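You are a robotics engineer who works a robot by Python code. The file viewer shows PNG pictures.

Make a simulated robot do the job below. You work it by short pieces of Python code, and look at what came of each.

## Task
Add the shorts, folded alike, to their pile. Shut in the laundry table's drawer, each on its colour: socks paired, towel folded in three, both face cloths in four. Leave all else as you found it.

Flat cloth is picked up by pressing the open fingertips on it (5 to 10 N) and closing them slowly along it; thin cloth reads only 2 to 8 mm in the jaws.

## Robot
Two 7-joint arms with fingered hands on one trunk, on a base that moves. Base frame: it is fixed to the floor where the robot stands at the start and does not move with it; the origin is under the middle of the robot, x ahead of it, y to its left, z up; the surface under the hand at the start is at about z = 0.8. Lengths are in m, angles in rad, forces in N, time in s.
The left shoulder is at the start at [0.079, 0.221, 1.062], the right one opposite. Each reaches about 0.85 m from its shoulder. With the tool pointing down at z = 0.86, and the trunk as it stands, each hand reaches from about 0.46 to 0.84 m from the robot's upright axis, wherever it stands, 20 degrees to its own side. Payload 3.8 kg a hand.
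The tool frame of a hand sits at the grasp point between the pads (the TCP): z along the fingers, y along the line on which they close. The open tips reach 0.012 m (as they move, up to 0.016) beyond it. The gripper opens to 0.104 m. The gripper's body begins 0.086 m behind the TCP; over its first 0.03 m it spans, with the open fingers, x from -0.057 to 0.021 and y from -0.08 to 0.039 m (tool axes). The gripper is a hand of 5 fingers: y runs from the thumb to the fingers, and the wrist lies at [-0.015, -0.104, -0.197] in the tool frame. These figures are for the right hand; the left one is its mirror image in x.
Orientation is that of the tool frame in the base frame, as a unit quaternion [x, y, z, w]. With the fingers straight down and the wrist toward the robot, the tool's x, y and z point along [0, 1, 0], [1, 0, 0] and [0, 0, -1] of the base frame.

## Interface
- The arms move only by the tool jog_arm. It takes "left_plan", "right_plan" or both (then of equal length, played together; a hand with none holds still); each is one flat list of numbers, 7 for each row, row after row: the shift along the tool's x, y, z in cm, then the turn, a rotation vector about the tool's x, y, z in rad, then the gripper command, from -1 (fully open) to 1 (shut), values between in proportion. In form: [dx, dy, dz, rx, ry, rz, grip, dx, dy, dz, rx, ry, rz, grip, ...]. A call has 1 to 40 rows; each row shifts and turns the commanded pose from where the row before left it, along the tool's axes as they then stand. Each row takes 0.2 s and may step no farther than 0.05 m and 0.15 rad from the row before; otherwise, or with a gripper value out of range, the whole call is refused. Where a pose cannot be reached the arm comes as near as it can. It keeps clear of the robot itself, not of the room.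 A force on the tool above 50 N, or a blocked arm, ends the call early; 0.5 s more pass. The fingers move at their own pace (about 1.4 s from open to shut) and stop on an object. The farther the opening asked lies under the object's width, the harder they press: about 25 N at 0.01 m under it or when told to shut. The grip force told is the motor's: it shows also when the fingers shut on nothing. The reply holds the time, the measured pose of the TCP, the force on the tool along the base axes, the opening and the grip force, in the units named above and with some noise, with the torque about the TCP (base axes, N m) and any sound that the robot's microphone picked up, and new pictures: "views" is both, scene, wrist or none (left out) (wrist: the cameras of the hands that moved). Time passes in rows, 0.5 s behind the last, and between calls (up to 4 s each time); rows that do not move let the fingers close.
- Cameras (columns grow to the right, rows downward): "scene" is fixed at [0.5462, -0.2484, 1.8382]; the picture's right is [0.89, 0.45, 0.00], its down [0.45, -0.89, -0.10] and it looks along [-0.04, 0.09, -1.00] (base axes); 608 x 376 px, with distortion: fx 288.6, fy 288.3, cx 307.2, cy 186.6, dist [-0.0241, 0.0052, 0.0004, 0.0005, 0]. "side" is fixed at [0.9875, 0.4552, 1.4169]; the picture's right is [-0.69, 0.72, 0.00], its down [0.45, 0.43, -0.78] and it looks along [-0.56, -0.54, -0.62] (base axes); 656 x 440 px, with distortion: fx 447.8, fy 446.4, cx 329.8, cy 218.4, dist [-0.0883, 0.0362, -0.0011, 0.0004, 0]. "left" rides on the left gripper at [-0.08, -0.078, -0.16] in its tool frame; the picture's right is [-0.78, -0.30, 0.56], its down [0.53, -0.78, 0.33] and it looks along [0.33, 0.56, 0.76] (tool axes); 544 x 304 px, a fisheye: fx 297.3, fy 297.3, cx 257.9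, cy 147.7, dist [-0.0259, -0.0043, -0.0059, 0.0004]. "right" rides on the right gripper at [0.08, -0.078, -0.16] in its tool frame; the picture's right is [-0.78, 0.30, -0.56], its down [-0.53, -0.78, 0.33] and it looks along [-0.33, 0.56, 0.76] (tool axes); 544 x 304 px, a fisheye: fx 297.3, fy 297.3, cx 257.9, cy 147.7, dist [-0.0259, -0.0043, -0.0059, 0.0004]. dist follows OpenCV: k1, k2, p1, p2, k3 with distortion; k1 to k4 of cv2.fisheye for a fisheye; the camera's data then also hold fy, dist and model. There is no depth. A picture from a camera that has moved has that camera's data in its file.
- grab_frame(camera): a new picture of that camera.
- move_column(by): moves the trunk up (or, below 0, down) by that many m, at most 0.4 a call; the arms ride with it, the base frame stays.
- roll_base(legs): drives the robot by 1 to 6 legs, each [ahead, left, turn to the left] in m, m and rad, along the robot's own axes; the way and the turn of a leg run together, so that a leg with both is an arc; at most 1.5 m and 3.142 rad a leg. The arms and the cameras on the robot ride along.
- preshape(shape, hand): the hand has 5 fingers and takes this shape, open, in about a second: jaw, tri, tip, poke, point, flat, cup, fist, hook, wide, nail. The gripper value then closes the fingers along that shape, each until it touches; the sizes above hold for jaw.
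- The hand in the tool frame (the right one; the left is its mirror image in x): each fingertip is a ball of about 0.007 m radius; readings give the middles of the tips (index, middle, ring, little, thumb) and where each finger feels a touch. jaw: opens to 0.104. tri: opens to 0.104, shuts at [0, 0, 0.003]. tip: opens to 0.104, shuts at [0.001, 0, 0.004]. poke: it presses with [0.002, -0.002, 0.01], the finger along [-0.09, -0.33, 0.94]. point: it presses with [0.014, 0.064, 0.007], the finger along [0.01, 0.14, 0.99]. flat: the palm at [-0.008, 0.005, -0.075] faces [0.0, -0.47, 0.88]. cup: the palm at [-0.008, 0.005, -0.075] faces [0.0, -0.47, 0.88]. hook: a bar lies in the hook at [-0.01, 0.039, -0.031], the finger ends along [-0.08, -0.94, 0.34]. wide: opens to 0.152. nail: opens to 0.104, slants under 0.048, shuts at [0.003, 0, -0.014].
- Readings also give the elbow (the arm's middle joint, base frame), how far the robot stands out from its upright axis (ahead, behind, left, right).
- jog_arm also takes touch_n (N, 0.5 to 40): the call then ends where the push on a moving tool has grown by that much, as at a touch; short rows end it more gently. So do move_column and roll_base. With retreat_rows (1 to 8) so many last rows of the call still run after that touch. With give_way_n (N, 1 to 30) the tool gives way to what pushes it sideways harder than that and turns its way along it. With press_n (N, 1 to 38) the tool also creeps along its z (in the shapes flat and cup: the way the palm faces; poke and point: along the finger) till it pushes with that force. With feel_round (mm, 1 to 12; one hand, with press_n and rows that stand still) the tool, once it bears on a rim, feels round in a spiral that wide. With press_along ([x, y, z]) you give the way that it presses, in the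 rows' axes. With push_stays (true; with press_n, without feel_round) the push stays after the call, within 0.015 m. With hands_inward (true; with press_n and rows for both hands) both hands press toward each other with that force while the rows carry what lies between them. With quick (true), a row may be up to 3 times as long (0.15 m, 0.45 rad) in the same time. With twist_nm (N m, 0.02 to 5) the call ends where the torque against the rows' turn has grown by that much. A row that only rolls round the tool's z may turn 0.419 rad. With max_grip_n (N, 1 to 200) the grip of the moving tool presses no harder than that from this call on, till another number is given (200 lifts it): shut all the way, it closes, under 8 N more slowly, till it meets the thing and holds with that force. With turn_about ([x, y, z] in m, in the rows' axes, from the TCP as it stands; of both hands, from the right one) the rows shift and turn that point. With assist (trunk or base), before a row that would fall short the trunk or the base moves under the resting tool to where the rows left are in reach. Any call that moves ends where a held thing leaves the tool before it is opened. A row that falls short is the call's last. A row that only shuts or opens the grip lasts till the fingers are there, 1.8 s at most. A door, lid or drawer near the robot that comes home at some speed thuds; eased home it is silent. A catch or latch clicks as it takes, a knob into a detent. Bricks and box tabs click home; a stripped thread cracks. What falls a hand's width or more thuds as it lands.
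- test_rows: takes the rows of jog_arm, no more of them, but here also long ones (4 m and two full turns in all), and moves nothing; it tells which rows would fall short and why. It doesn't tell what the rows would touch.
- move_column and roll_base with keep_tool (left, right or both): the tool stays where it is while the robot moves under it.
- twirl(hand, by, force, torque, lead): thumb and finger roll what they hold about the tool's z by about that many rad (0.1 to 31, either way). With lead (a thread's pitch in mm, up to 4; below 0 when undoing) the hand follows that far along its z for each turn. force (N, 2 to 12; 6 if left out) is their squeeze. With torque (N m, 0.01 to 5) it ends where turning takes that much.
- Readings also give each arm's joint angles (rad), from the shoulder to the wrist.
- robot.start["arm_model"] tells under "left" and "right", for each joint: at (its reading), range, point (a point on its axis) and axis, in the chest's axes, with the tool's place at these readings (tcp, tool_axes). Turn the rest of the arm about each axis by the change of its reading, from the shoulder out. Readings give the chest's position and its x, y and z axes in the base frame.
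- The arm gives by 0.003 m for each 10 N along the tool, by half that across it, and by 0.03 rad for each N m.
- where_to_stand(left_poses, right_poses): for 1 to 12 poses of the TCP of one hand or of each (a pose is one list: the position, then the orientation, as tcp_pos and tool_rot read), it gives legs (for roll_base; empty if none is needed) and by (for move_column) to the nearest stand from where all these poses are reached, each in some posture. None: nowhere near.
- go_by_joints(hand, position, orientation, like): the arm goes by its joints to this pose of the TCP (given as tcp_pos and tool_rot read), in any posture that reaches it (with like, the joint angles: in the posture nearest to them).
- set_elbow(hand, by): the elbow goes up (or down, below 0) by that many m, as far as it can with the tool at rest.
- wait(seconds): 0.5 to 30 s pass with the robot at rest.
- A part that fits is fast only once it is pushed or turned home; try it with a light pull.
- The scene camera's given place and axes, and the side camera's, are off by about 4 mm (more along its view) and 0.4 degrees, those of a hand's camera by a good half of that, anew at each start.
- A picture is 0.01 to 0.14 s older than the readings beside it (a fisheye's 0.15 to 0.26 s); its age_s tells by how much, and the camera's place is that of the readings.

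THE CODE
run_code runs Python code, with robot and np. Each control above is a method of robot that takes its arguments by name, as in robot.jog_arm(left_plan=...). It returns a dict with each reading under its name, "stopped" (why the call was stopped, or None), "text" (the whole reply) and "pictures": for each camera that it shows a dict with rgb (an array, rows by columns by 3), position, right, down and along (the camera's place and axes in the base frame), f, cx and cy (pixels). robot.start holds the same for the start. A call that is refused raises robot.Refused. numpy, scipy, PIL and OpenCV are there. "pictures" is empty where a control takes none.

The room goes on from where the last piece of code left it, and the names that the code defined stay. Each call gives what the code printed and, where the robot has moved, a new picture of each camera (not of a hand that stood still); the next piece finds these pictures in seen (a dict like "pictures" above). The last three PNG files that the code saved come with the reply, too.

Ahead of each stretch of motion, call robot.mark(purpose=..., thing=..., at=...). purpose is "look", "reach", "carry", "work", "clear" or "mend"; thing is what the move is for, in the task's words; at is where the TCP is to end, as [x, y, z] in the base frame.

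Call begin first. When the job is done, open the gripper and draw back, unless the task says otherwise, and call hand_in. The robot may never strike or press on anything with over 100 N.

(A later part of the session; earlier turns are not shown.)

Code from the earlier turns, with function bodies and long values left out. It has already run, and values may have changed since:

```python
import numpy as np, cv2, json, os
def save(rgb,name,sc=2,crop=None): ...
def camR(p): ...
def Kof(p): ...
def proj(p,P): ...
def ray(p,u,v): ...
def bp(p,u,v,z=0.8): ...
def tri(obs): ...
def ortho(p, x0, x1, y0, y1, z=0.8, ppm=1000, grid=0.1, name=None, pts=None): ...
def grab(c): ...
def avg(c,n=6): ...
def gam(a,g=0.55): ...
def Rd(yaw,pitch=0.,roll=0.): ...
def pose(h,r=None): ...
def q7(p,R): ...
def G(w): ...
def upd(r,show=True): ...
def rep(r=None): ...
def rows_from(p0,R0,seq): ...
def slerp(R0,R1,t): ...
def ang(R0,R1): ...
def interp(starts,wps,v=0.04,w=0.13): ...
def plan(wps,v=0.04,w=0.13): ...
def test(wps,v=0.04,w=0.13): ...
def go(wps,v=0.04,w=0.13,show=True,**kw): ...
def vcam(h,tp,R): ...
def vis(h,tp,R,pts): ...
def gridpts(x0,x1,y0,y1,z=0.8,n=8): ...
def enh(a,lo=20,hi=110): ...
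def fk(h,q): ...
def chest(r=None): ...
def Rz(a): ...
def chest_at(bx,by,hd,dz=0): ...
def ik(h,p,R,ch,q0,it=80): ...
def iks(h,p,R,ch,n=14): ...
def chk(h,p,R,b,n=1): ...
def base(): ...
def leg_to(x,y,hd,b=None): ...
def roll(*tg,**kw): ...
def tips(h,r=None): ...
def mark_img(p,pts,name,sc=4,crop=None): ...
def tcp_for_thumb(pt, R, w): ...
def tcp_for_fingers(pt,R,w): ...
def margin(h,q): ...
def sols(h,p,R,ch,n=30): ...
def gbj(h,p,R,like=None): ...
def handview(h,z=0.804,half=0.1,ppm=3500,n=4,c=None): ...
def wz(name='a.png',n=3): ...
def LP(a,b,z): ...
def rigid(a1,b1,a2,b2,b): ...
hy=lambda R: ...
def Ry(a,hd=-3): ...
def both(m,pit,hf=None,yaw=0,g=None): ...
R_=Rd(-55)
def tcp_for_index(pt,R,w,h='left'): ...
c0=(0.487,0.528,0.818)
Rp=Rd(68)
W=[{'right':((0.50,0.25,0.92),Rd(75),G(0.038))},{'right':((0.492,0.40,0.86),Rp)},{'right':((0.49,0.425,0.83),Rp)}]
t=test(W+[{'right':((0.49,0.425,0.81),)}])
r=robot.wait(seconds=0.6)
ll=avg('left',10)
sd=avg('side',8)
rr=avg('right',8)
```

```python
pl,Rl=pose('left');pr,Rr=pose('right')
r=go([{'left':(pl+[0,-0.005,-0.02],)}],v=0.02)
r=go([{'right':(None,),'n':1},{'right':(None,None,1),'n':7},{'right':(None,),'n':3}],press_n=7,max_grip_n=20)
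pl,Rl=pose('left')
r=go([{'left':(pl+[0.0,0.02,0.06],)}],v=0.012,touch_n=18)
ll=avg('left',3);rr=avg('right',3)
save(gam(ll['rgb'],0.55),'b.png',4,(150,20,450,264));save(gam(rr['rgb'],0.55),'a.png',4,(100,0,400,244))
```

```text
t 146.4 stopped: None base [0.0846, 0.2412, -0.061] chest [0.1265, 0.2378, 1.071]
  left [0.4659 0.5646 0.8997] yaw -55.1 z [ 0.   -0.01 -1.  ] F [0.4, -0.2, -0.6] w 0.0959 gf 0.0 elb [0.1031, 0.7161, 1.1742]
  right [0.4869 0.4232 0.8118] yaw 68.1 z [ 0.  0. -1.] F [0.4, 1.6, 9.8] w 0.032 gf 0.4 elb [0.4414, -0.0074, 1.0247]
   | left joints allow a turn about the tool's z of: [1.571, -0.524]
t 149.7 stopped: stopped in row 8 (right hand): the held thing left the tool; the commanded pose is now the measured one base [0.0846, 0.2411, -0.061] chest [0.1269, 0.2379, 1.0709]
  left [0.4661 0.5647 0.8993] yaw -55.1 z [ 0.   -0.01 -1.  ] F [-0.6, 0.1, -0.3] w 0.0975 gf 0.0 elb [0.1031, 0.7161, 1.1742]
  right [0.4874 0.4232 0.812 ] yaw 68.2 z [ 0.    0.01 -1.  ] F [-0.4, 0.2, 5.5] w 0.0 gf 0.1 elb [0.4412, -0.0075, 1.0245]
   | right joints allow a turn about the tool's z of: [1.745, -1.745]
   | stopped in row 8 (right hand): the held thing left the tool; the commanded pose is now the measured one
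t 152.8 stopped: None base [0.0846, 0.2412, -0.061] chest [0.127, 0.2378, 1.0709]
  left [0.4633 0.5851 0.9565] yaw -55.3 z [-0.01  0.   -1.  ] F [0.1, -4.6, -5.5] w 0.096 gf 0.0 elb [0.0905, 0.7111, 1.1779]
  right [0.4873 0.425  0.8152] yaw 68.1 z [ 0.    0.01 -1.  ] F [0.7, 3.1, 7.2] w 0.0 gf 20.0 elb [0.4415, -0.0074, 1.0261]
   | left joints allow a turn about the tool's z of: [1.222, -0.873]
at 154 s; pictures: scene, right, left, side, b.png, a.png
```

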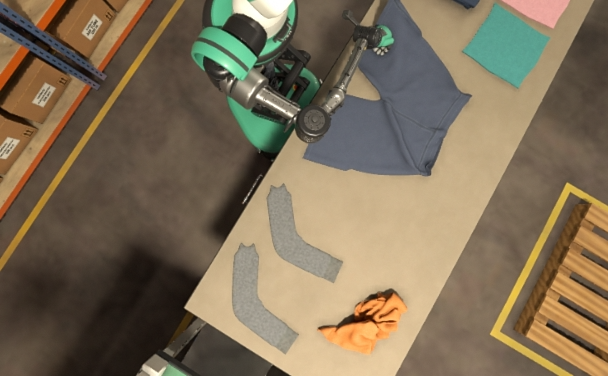

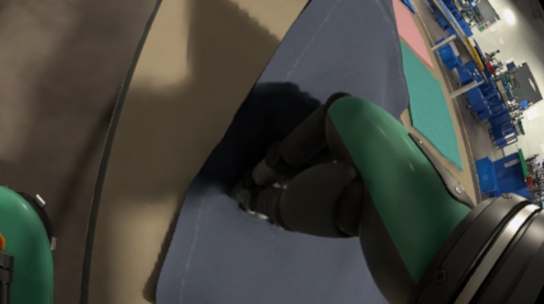

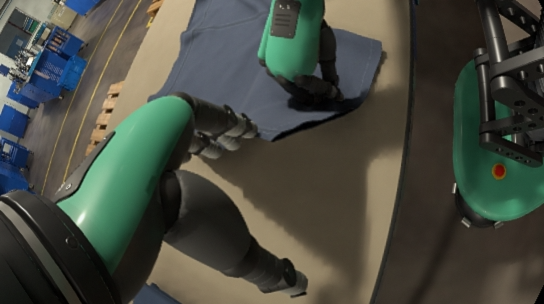

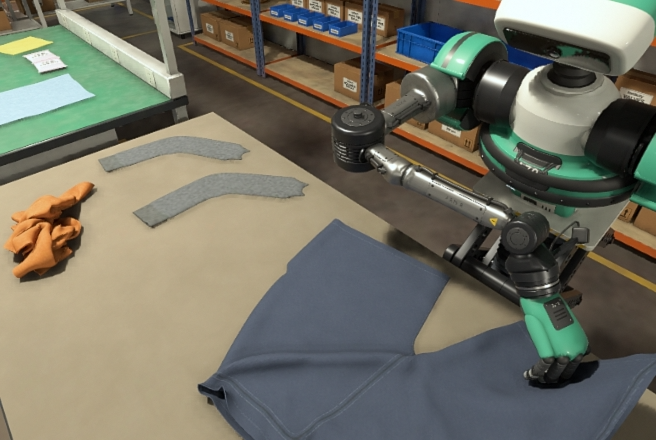

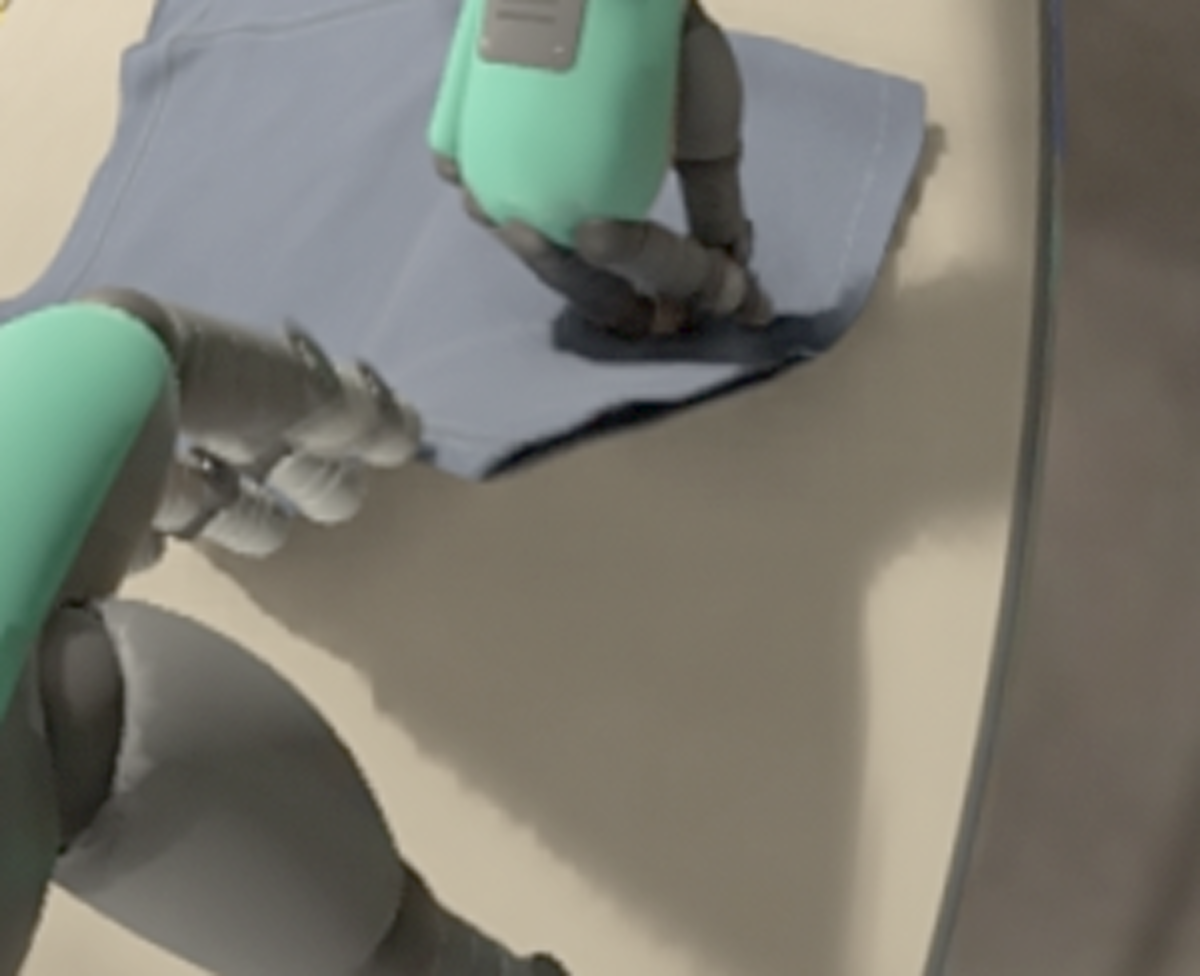

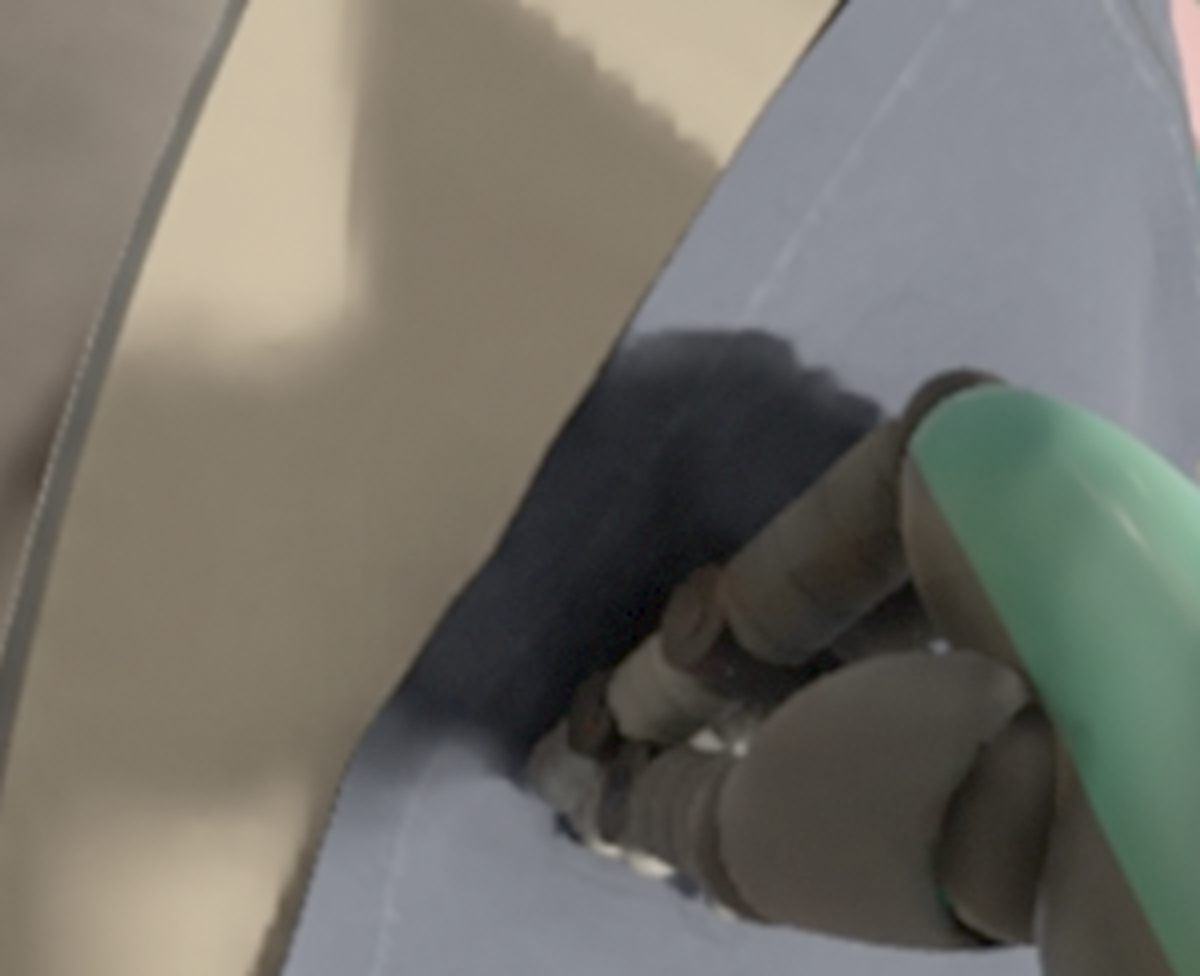

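```python
W=[{'left':(tcp_for_index((0.49,0.555,0.90),R_,0.1),R_),'right':((0.487,0.425,0.85),Rp,G(0.02))},
   {'left':(tcp_for_index((0.485,0.595,0.835),R_,0.1),),'right':((0.56,0.47,0.87),Rd(62))}]
t=test(W+[{'right':((0.575,0.51,0.81),Rd(62))},{'left':(tcp_for_index((0.41,0.57,0.85),R_,0.1),)}])
if 'every row' in t['text']:
    r=go(W,v=0.025)
    sc=avg('scene',4)
    ortho(sc,0.3,1.05,-0.1,0.72,z=0.805,ppm=1300,grid=0.05,name='a.png',pts=tips('left')[:1])
    ll=avg('left',3);save(gam(ll['rgb'],0.55),'b.png',3)
```

```text
every row is in reach
left fingertips at the last pose, as now bent (base frame): [[0.415, 0.567, 0.853], [0.429, 0.577, 0.851], [0.443, 0.586, 0.855], [0.453, 0.597, 0.874], [0.351, 0.668, 0.853]]
right fingertips at the last pose, as now bent (base frame): [[0.57, 0.515, 0.8], [0.586, 0.503, 0.801], [0.599, 0.494, 0.805], [0.614, 0.488, 0.817], [0.577, 0.509, 0.803]]
t 158.3 stopped: None base [0.0846, 0.2411, -0.061] chest [0.1269, 0.2375, 1.0711]
  left [0.462  0.6441 0.8384] yaw -54.6 z [ 0.01 -0.01 -1.  ] F [0.5, -1.7, 0.4] w 0.0961 gf 0.1 elb [0.1044, 0.7248, 1.151]
  right [0.5614 0.4657 0.8656] yaw 61.9 z [-0.   -0.01 -1.  ] F [-0.1, -0.5, -0.1] w 0.0188 gf 0.0 elb [0.4437, 0.0496, 1.0509]
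   | left joints allow a turn about the tool's z of: [1.745, -0.873]
   | right joints allow a turn about the tool's z of: [1.222, -1.047]
at 161 s; pictures: scene, right, left, side, a.png, b.png
```

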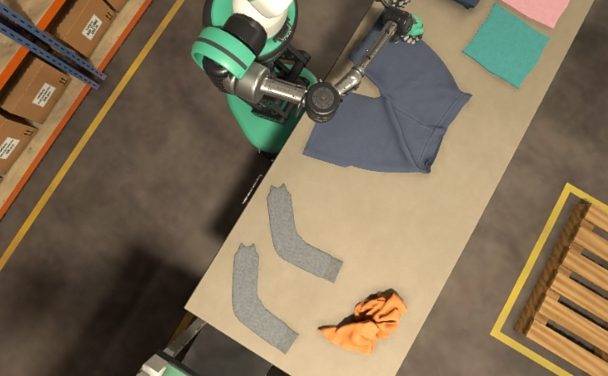

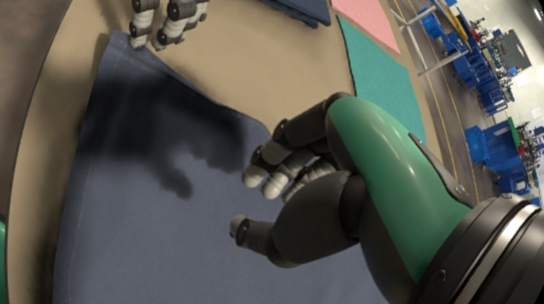

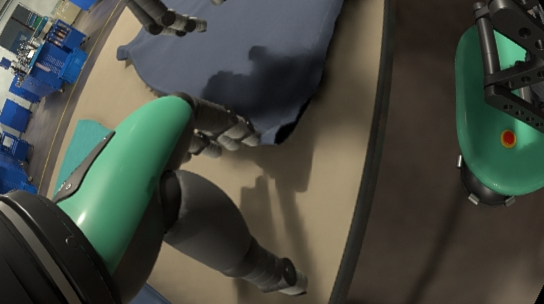

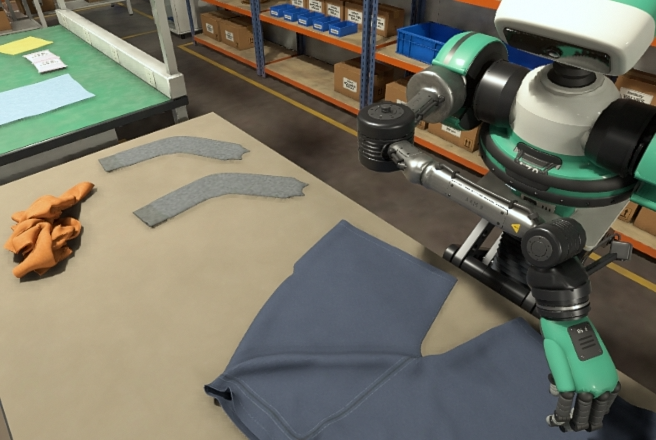

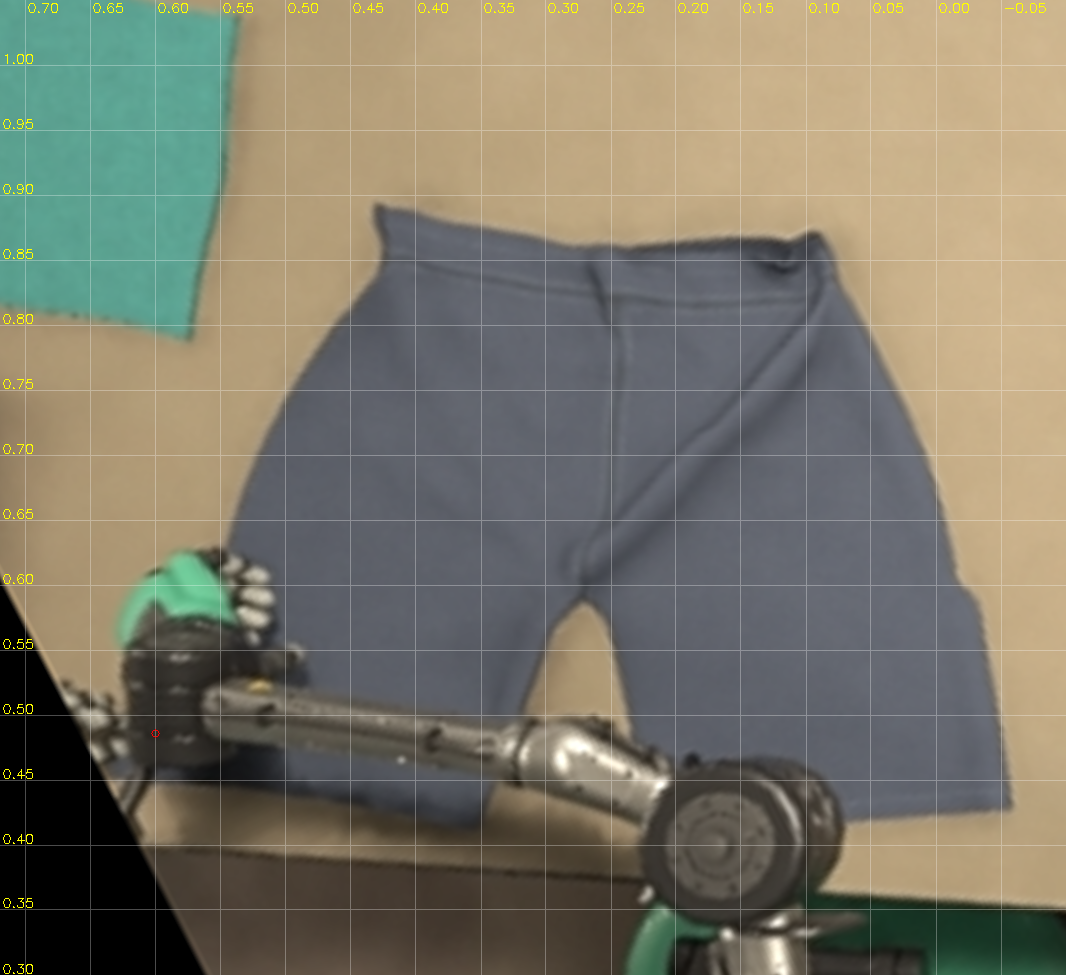

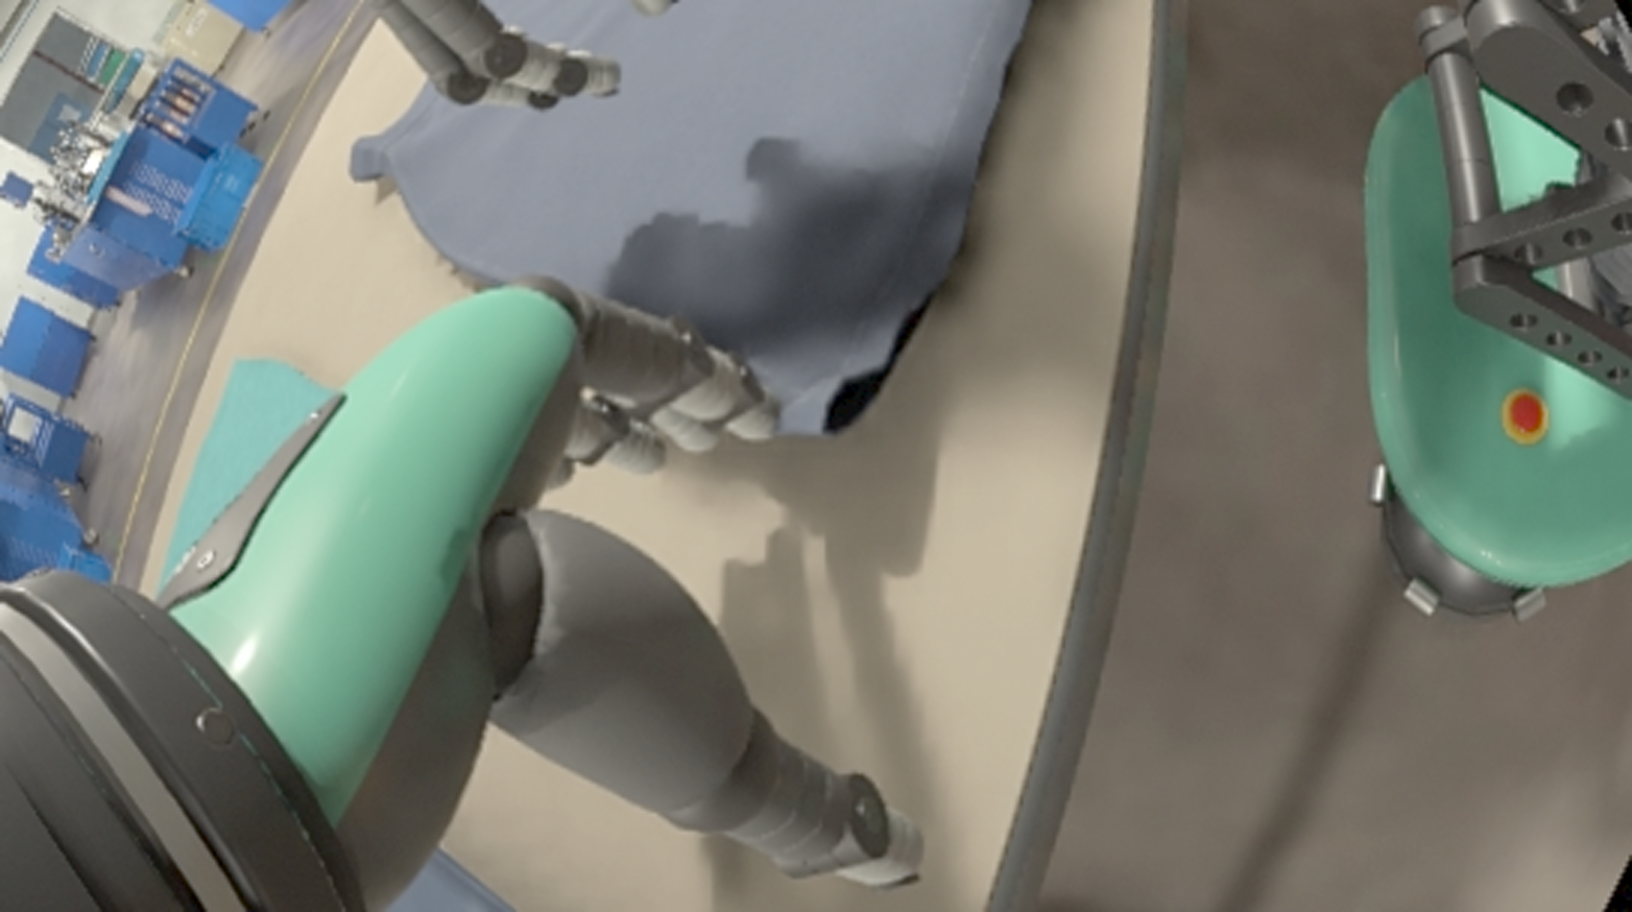

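```python
rr=avg('right',6);save(gam(rr['rgb'],0.6),'c.png',10,(90,0,210,90))
r=go([{'right':((0.575,0.515,0.828),Rd(62,1.5),G(0.02))}],v=0.025)
r=go([{'right':(None,),'n':9}],press_n=20,push_stays=True)
r=go([{'left':(tcp_for_index((0.47,0.57,0.85),R_,0.1),)},{'left':(tcp_for_index((0.435,0.56,0.855),R_,0.1),)}],v=0.01,touch_n=13)
ll=avg('left',3);rr=avg('right',4)
save(gam(ll['rgb'],0.55),'b.png',4,(150,20,450,264));save(gam(rr['rgb'],0.55),'a.png',4,(0,0,300,244))
```

```text
t 164.9 stopped: None base [0.0846, 0.2412, -0.061] chest [0.1272, 0.2382, 1.0711]
  left [0.4615 0.6442 0.8385] yaw -54.6 z [ 0.01 -0.01 -1.  ] F [0.6, -1.0, 0.0] w 0.0955 gf 0.0 elb [0.1029, 0.729, 1.1563]
  right [0.5762 0.5169 0.8285] yaw 62.2 z [ 0.01  0.02 -1.  ] F [-1.4, 1.1, 0.4] w 0.0188 gf 0.0 elb [0.4304, 0.1033, 1.029]
   | right joints allow a turn about the tool's z of: [0.698, -0.524]
t 167.3 stopped: None base [0.0846, 0.2412, -0.061] chest [0.1246, 0.2375, 1.07]
  left [0.4603 0.6429 0.8387] yaw -54.6 z [ 0.01 -0.01 -1.  ] F [0.3, -0.2, 0.3] w 0.096 gf 0.1 elb [0.1047, 0.7237, 1.1535]
  right [0.5759 0.5181 0.8128] yaw 62.1 z [ 0.01  0.03 -1.  ] F [-1.6, -1.4, 18.8] w 0.0224 gf 0.7 elb [0.4282, 0.1027, 1.021]
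   | right joints allow a turn about the tool's z of: [0.698, -0.524]
t 170.8 stopped: None base [0.0846, 0.2412, -0.061] chest [0.1248, 0.2375, 1.0702]
  left [0.4092 0.6101 0.8612] yaw -54.1 z [ 0.01 -0.   -1.  ] F [5.9, -2.3, -2.4] w 0.0985 gf 0.1 elb [0.0525, 0.6955, 1.1773]
  right [0.575  0.5195 0.8131] yaw 62.3 z [ 0.01  0.03 -1.  ] F [-2.5, -1.3, 20.1] w 0.0186 gf 0.4 elb [0.4283, 0.1063, 1.0197]
   | left joints allow a turn about the tool's z of: [1.92, -0.524]
at 171 s; pictures: scene, right, left, side, c.png, b.png, a.png
```

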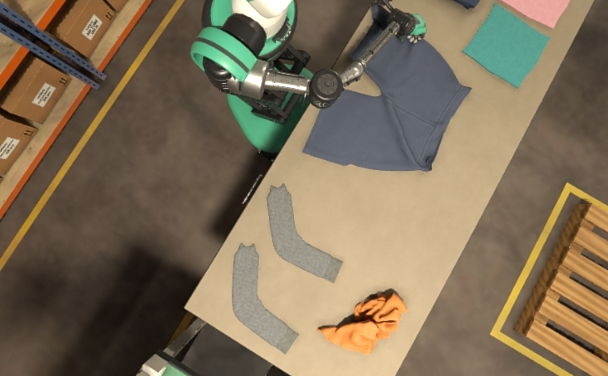

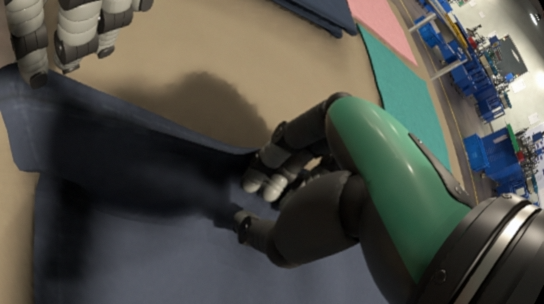

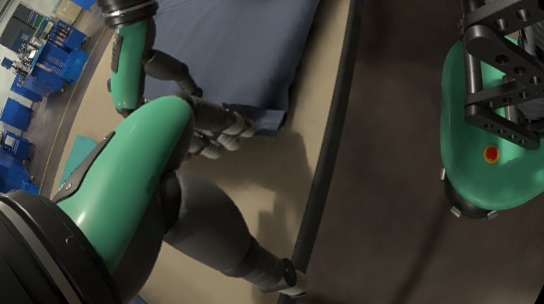

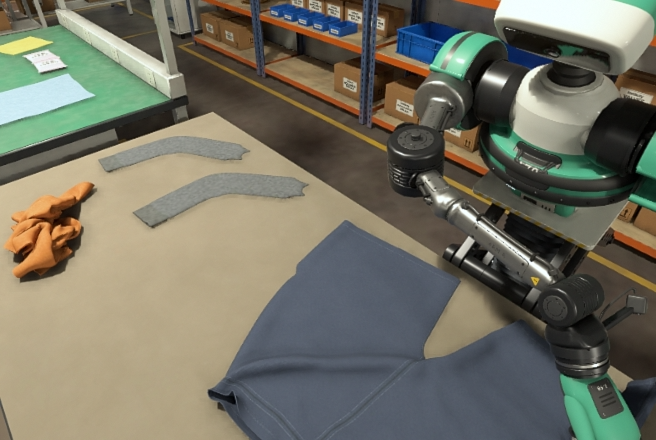

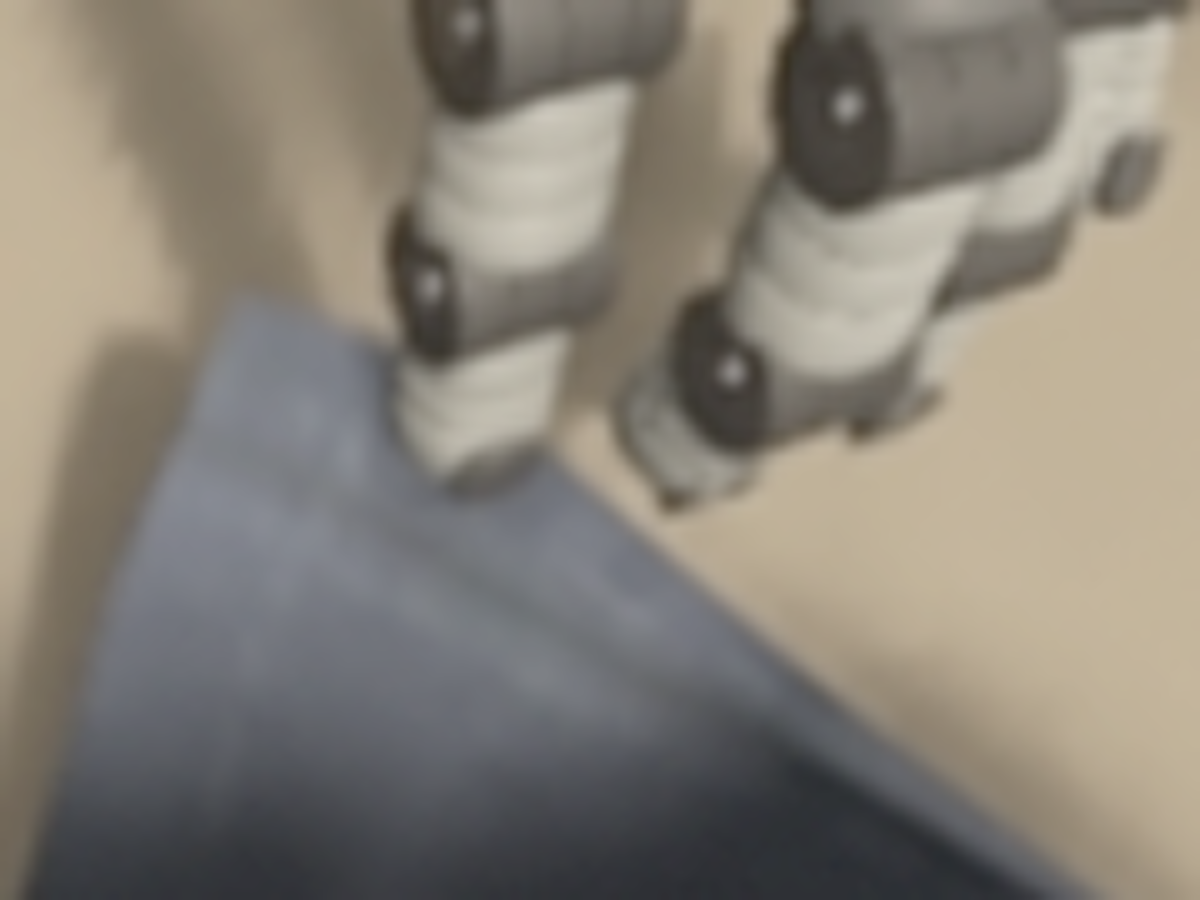

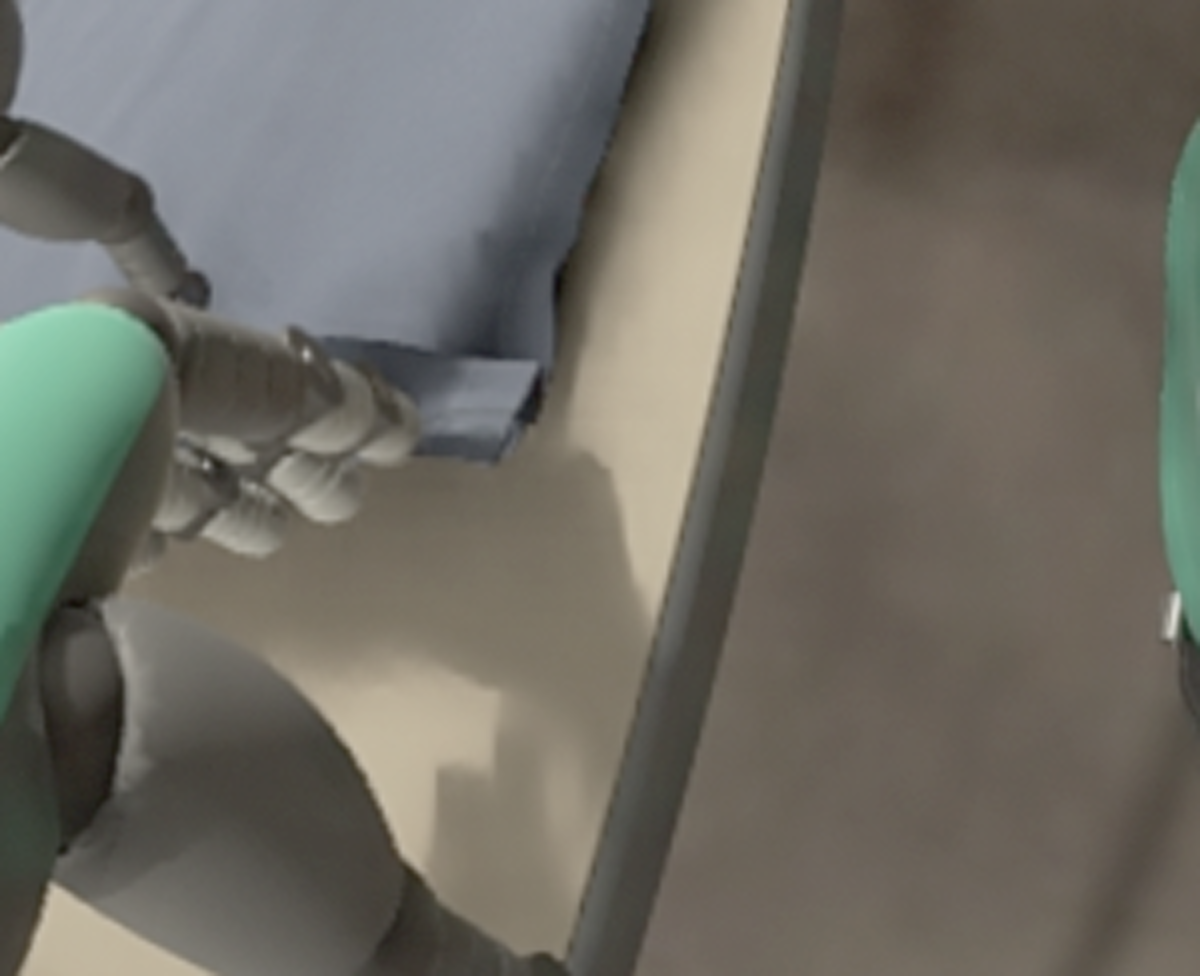

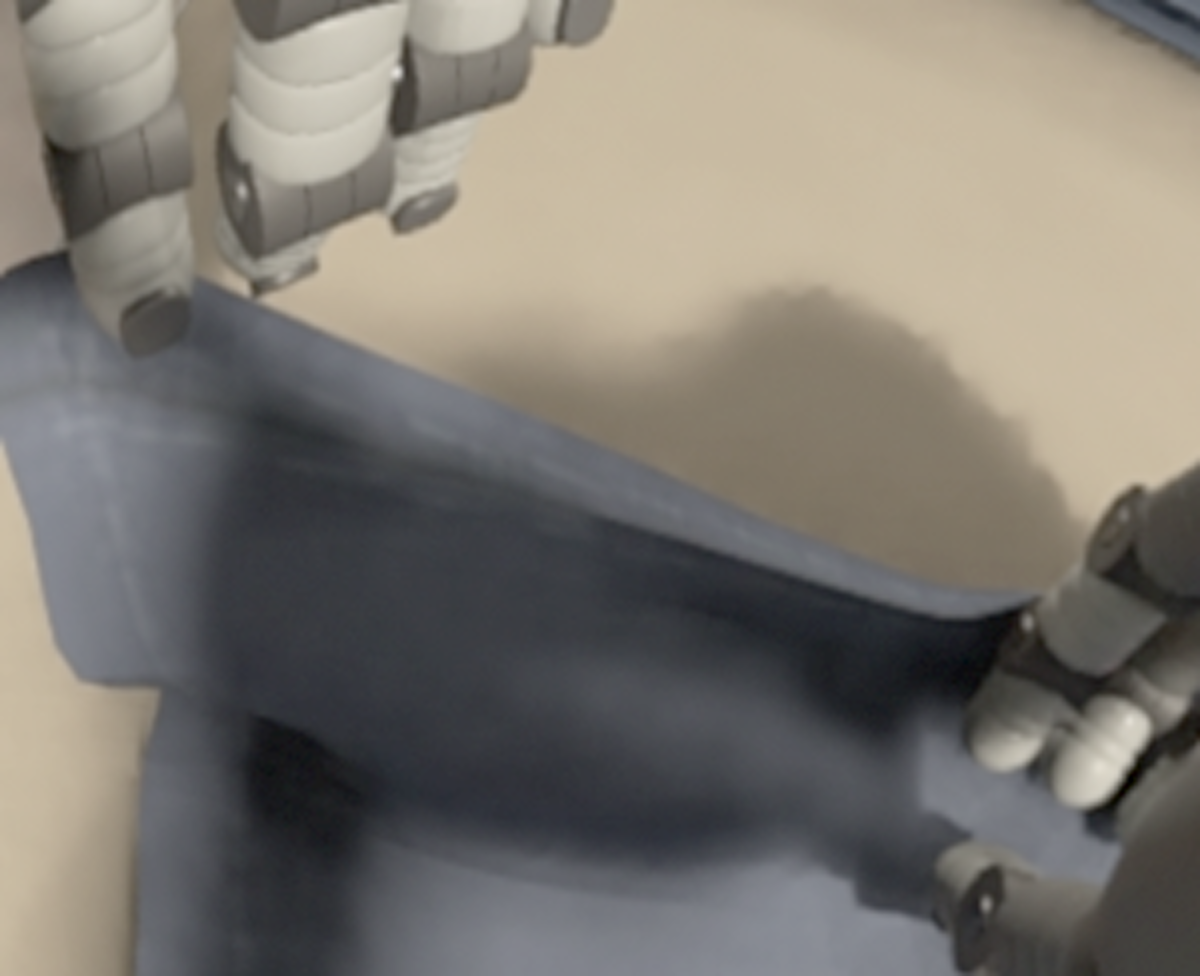

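```python
pl,Rl=pose('left')
r=go([{'left':(pl+[-0.024,0.008,0.012],)}],v=0.006,touch_n=11)
ll=avg('left',3);rr=avg('right',4)
save(gam(ll['rgb'],0.55),'b.png',4,(150,20,450,264));save(gam(rr['rgb'],0.55),'a.png',4,(0,0,300,244))
```

```text
t 173.0 stopped: None base [0.0846, 0.2412, -0.061] chest [0.1257, 0.2361, 1.0715]
  left [0.3862 0.6182 0.8709] yaw -53.6 z [ 0.01  0.   -1.  ] F [12.9, -4.9, -5.9] w 0.0961 gf 0.0 elb [0.0171, 0.6851, 1.1563]
  right [0.5694 0.5215 0.8129] yaw 62.3 z [ 0.    0.03 -1.  ] F [-10.1, 2.5, 19.8] w 0.0191 gf 0.0 elb [0.4273, 0.1064, 1.0183]
   | left joints allow a turn about the tool's z of: [2.618, -0.524]
at 174 s; pictures: scene, right, left, side, b.png, a.png
```

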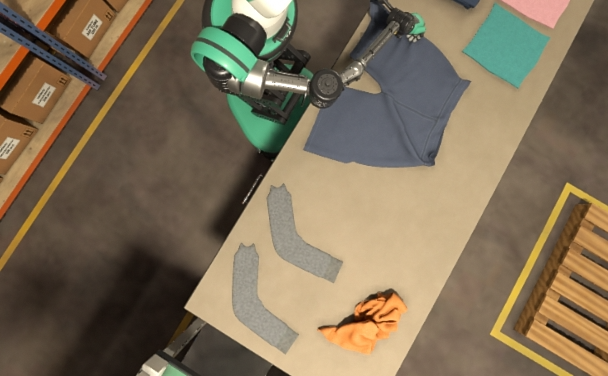

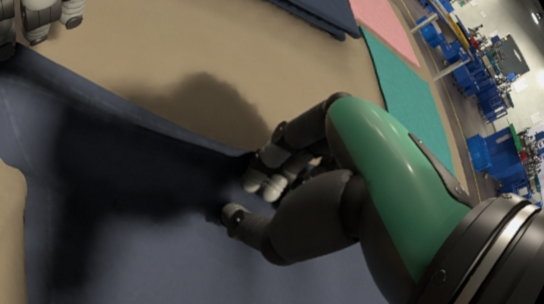

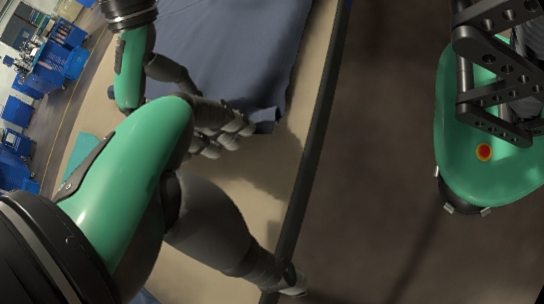

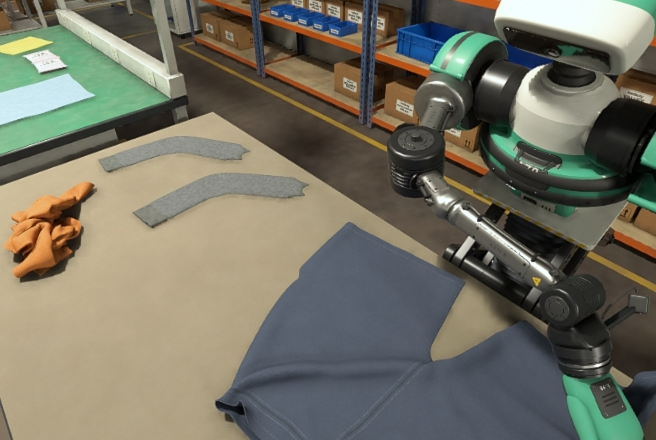

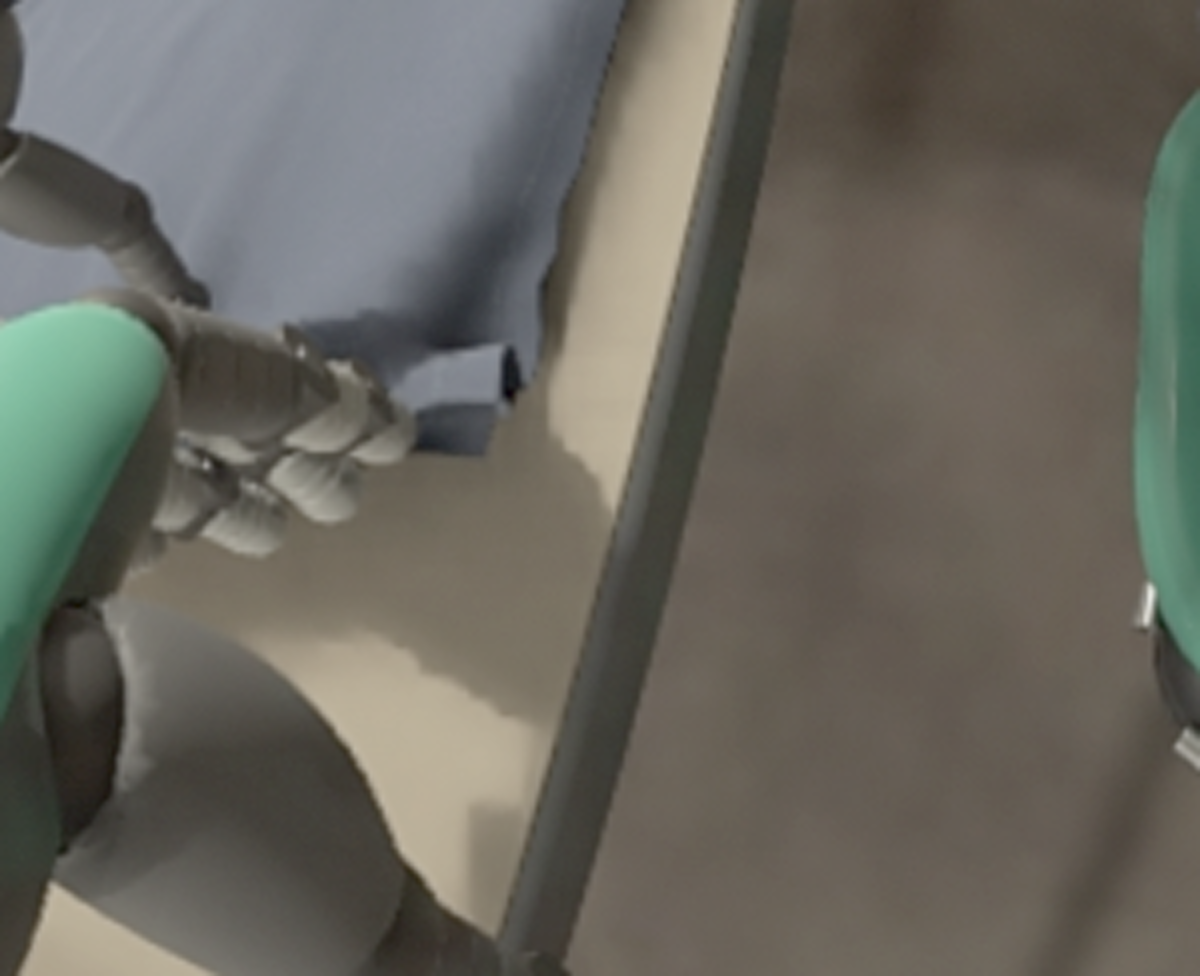

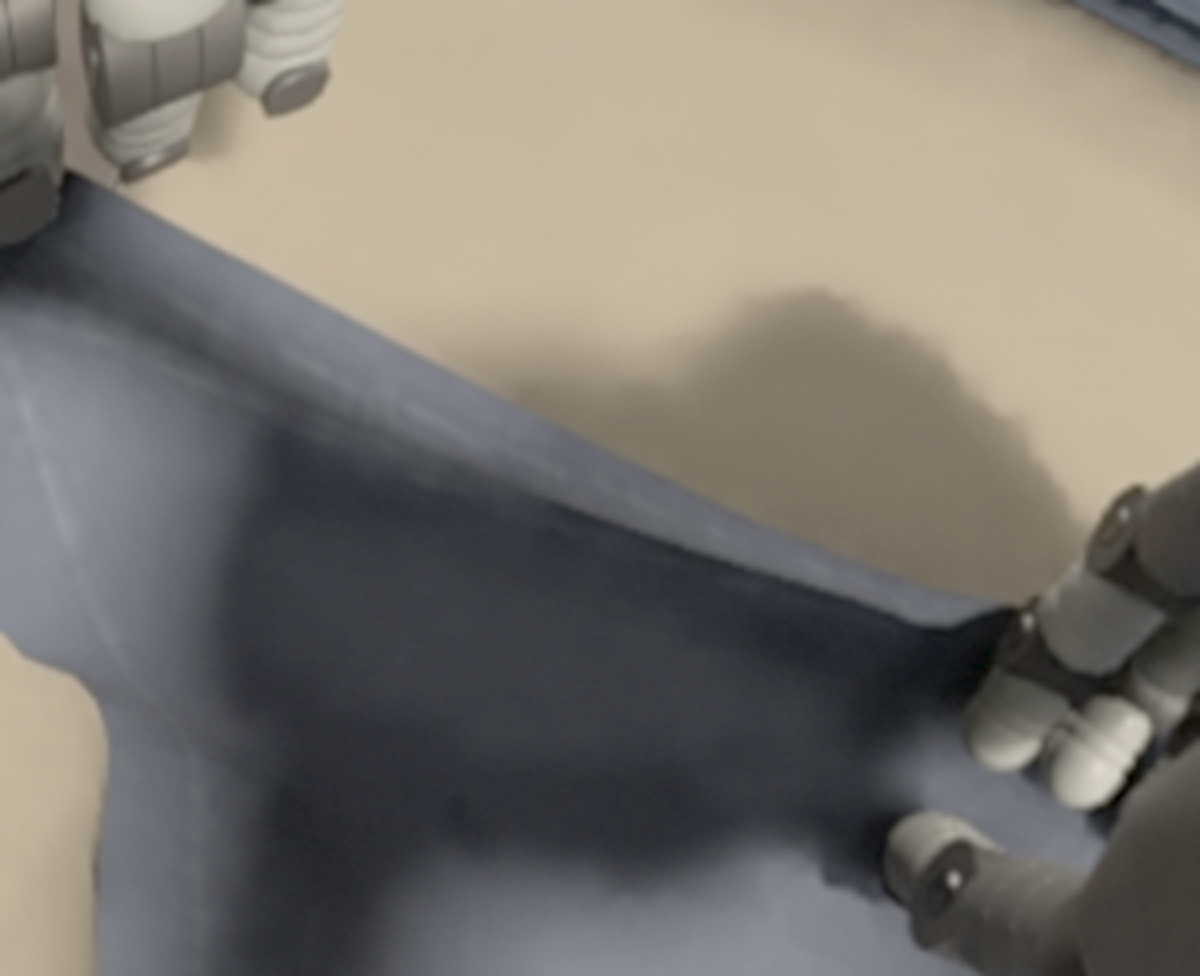

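```python
ti=tips('left')[0];print(ti)
c=ti+np.array([0.022,-0.006,-0.008])
W=[{'left':(tcp_for_index(c,Rd(y),0.1),Rd(y))} for y in(-60,-80,-100,-120,-140,-155)]
t=test(W+[{'left':(tcp_for_index(c+[-0.03,0.005,0.01],Rd(-155),0.1),)}])
print(tips('right'))
```

```text
[0.4183 0.5657 0.8693]
every row is in reach
left fingertips at the last pose, as now bent (base frame): [[0.404, 0.564, 0.876], [0.411, 0.549, 0.874], [0.417, 0.533, 0.877], [0.426, 0.521, 0.897], [0.516, 0.607, 0.876]]
[[0.57   0.5362 0.8105]
 [0.5855 0.5296 0.8092]
 [0.5984 0.5183 0.813 ]
 [0.6135 0.5127 0.8251]
 [0.5551 0.5132 0.8112]]
at 176 s; pictures: scene, side
```

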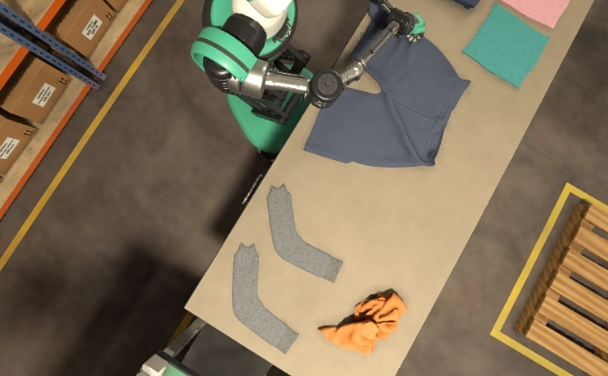

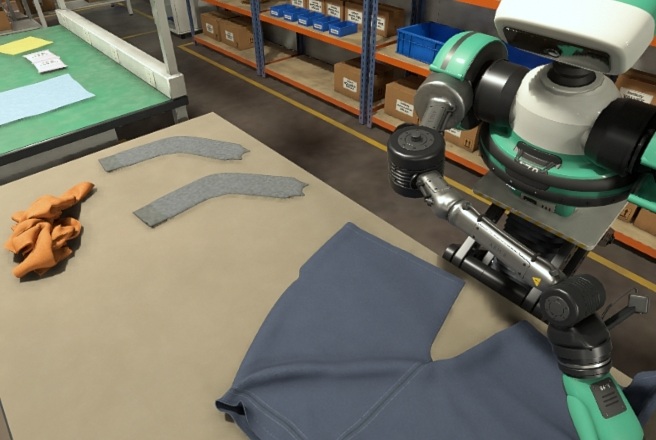

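```python
r=go(W,v=0.02,w=0.11)
ll=avg('left',3);rr=avg('right',4)
save(gam(ll['rgb'],0.55),'b.png',4,(150,20,450,264));save(gam(rr['rgb'],0.55),'a.png',4,(0,0,300,244))
```

```text
t 183.4 stopped: None base [0.0846, 0.2412, -0.061] chest [0.1239, 0.2376, 1.0721]
  left [0.49   0.5778 0.8673] yaw -155.8 z [-0.   -0.01 -1.  ] F [-0.1, -0.6, -1.0] w 0.0959 gf 0.0 elb [0.2887, 0.7272, 1.0466]
  right [0.5736 0.5213 0.8126] yaw 62.2 z [ 0.01  0.03 -1.  ] F [-4.1, 1.1, 20.0] w 0.0188 gf 0.0 elb [0.4292, 0.1053, 1.0153]
   | left joints allow a turn about the tool's z of: [0.0, -2.618]
at 184 s; pictures: scene, right, left, side, b.png, a.png
```

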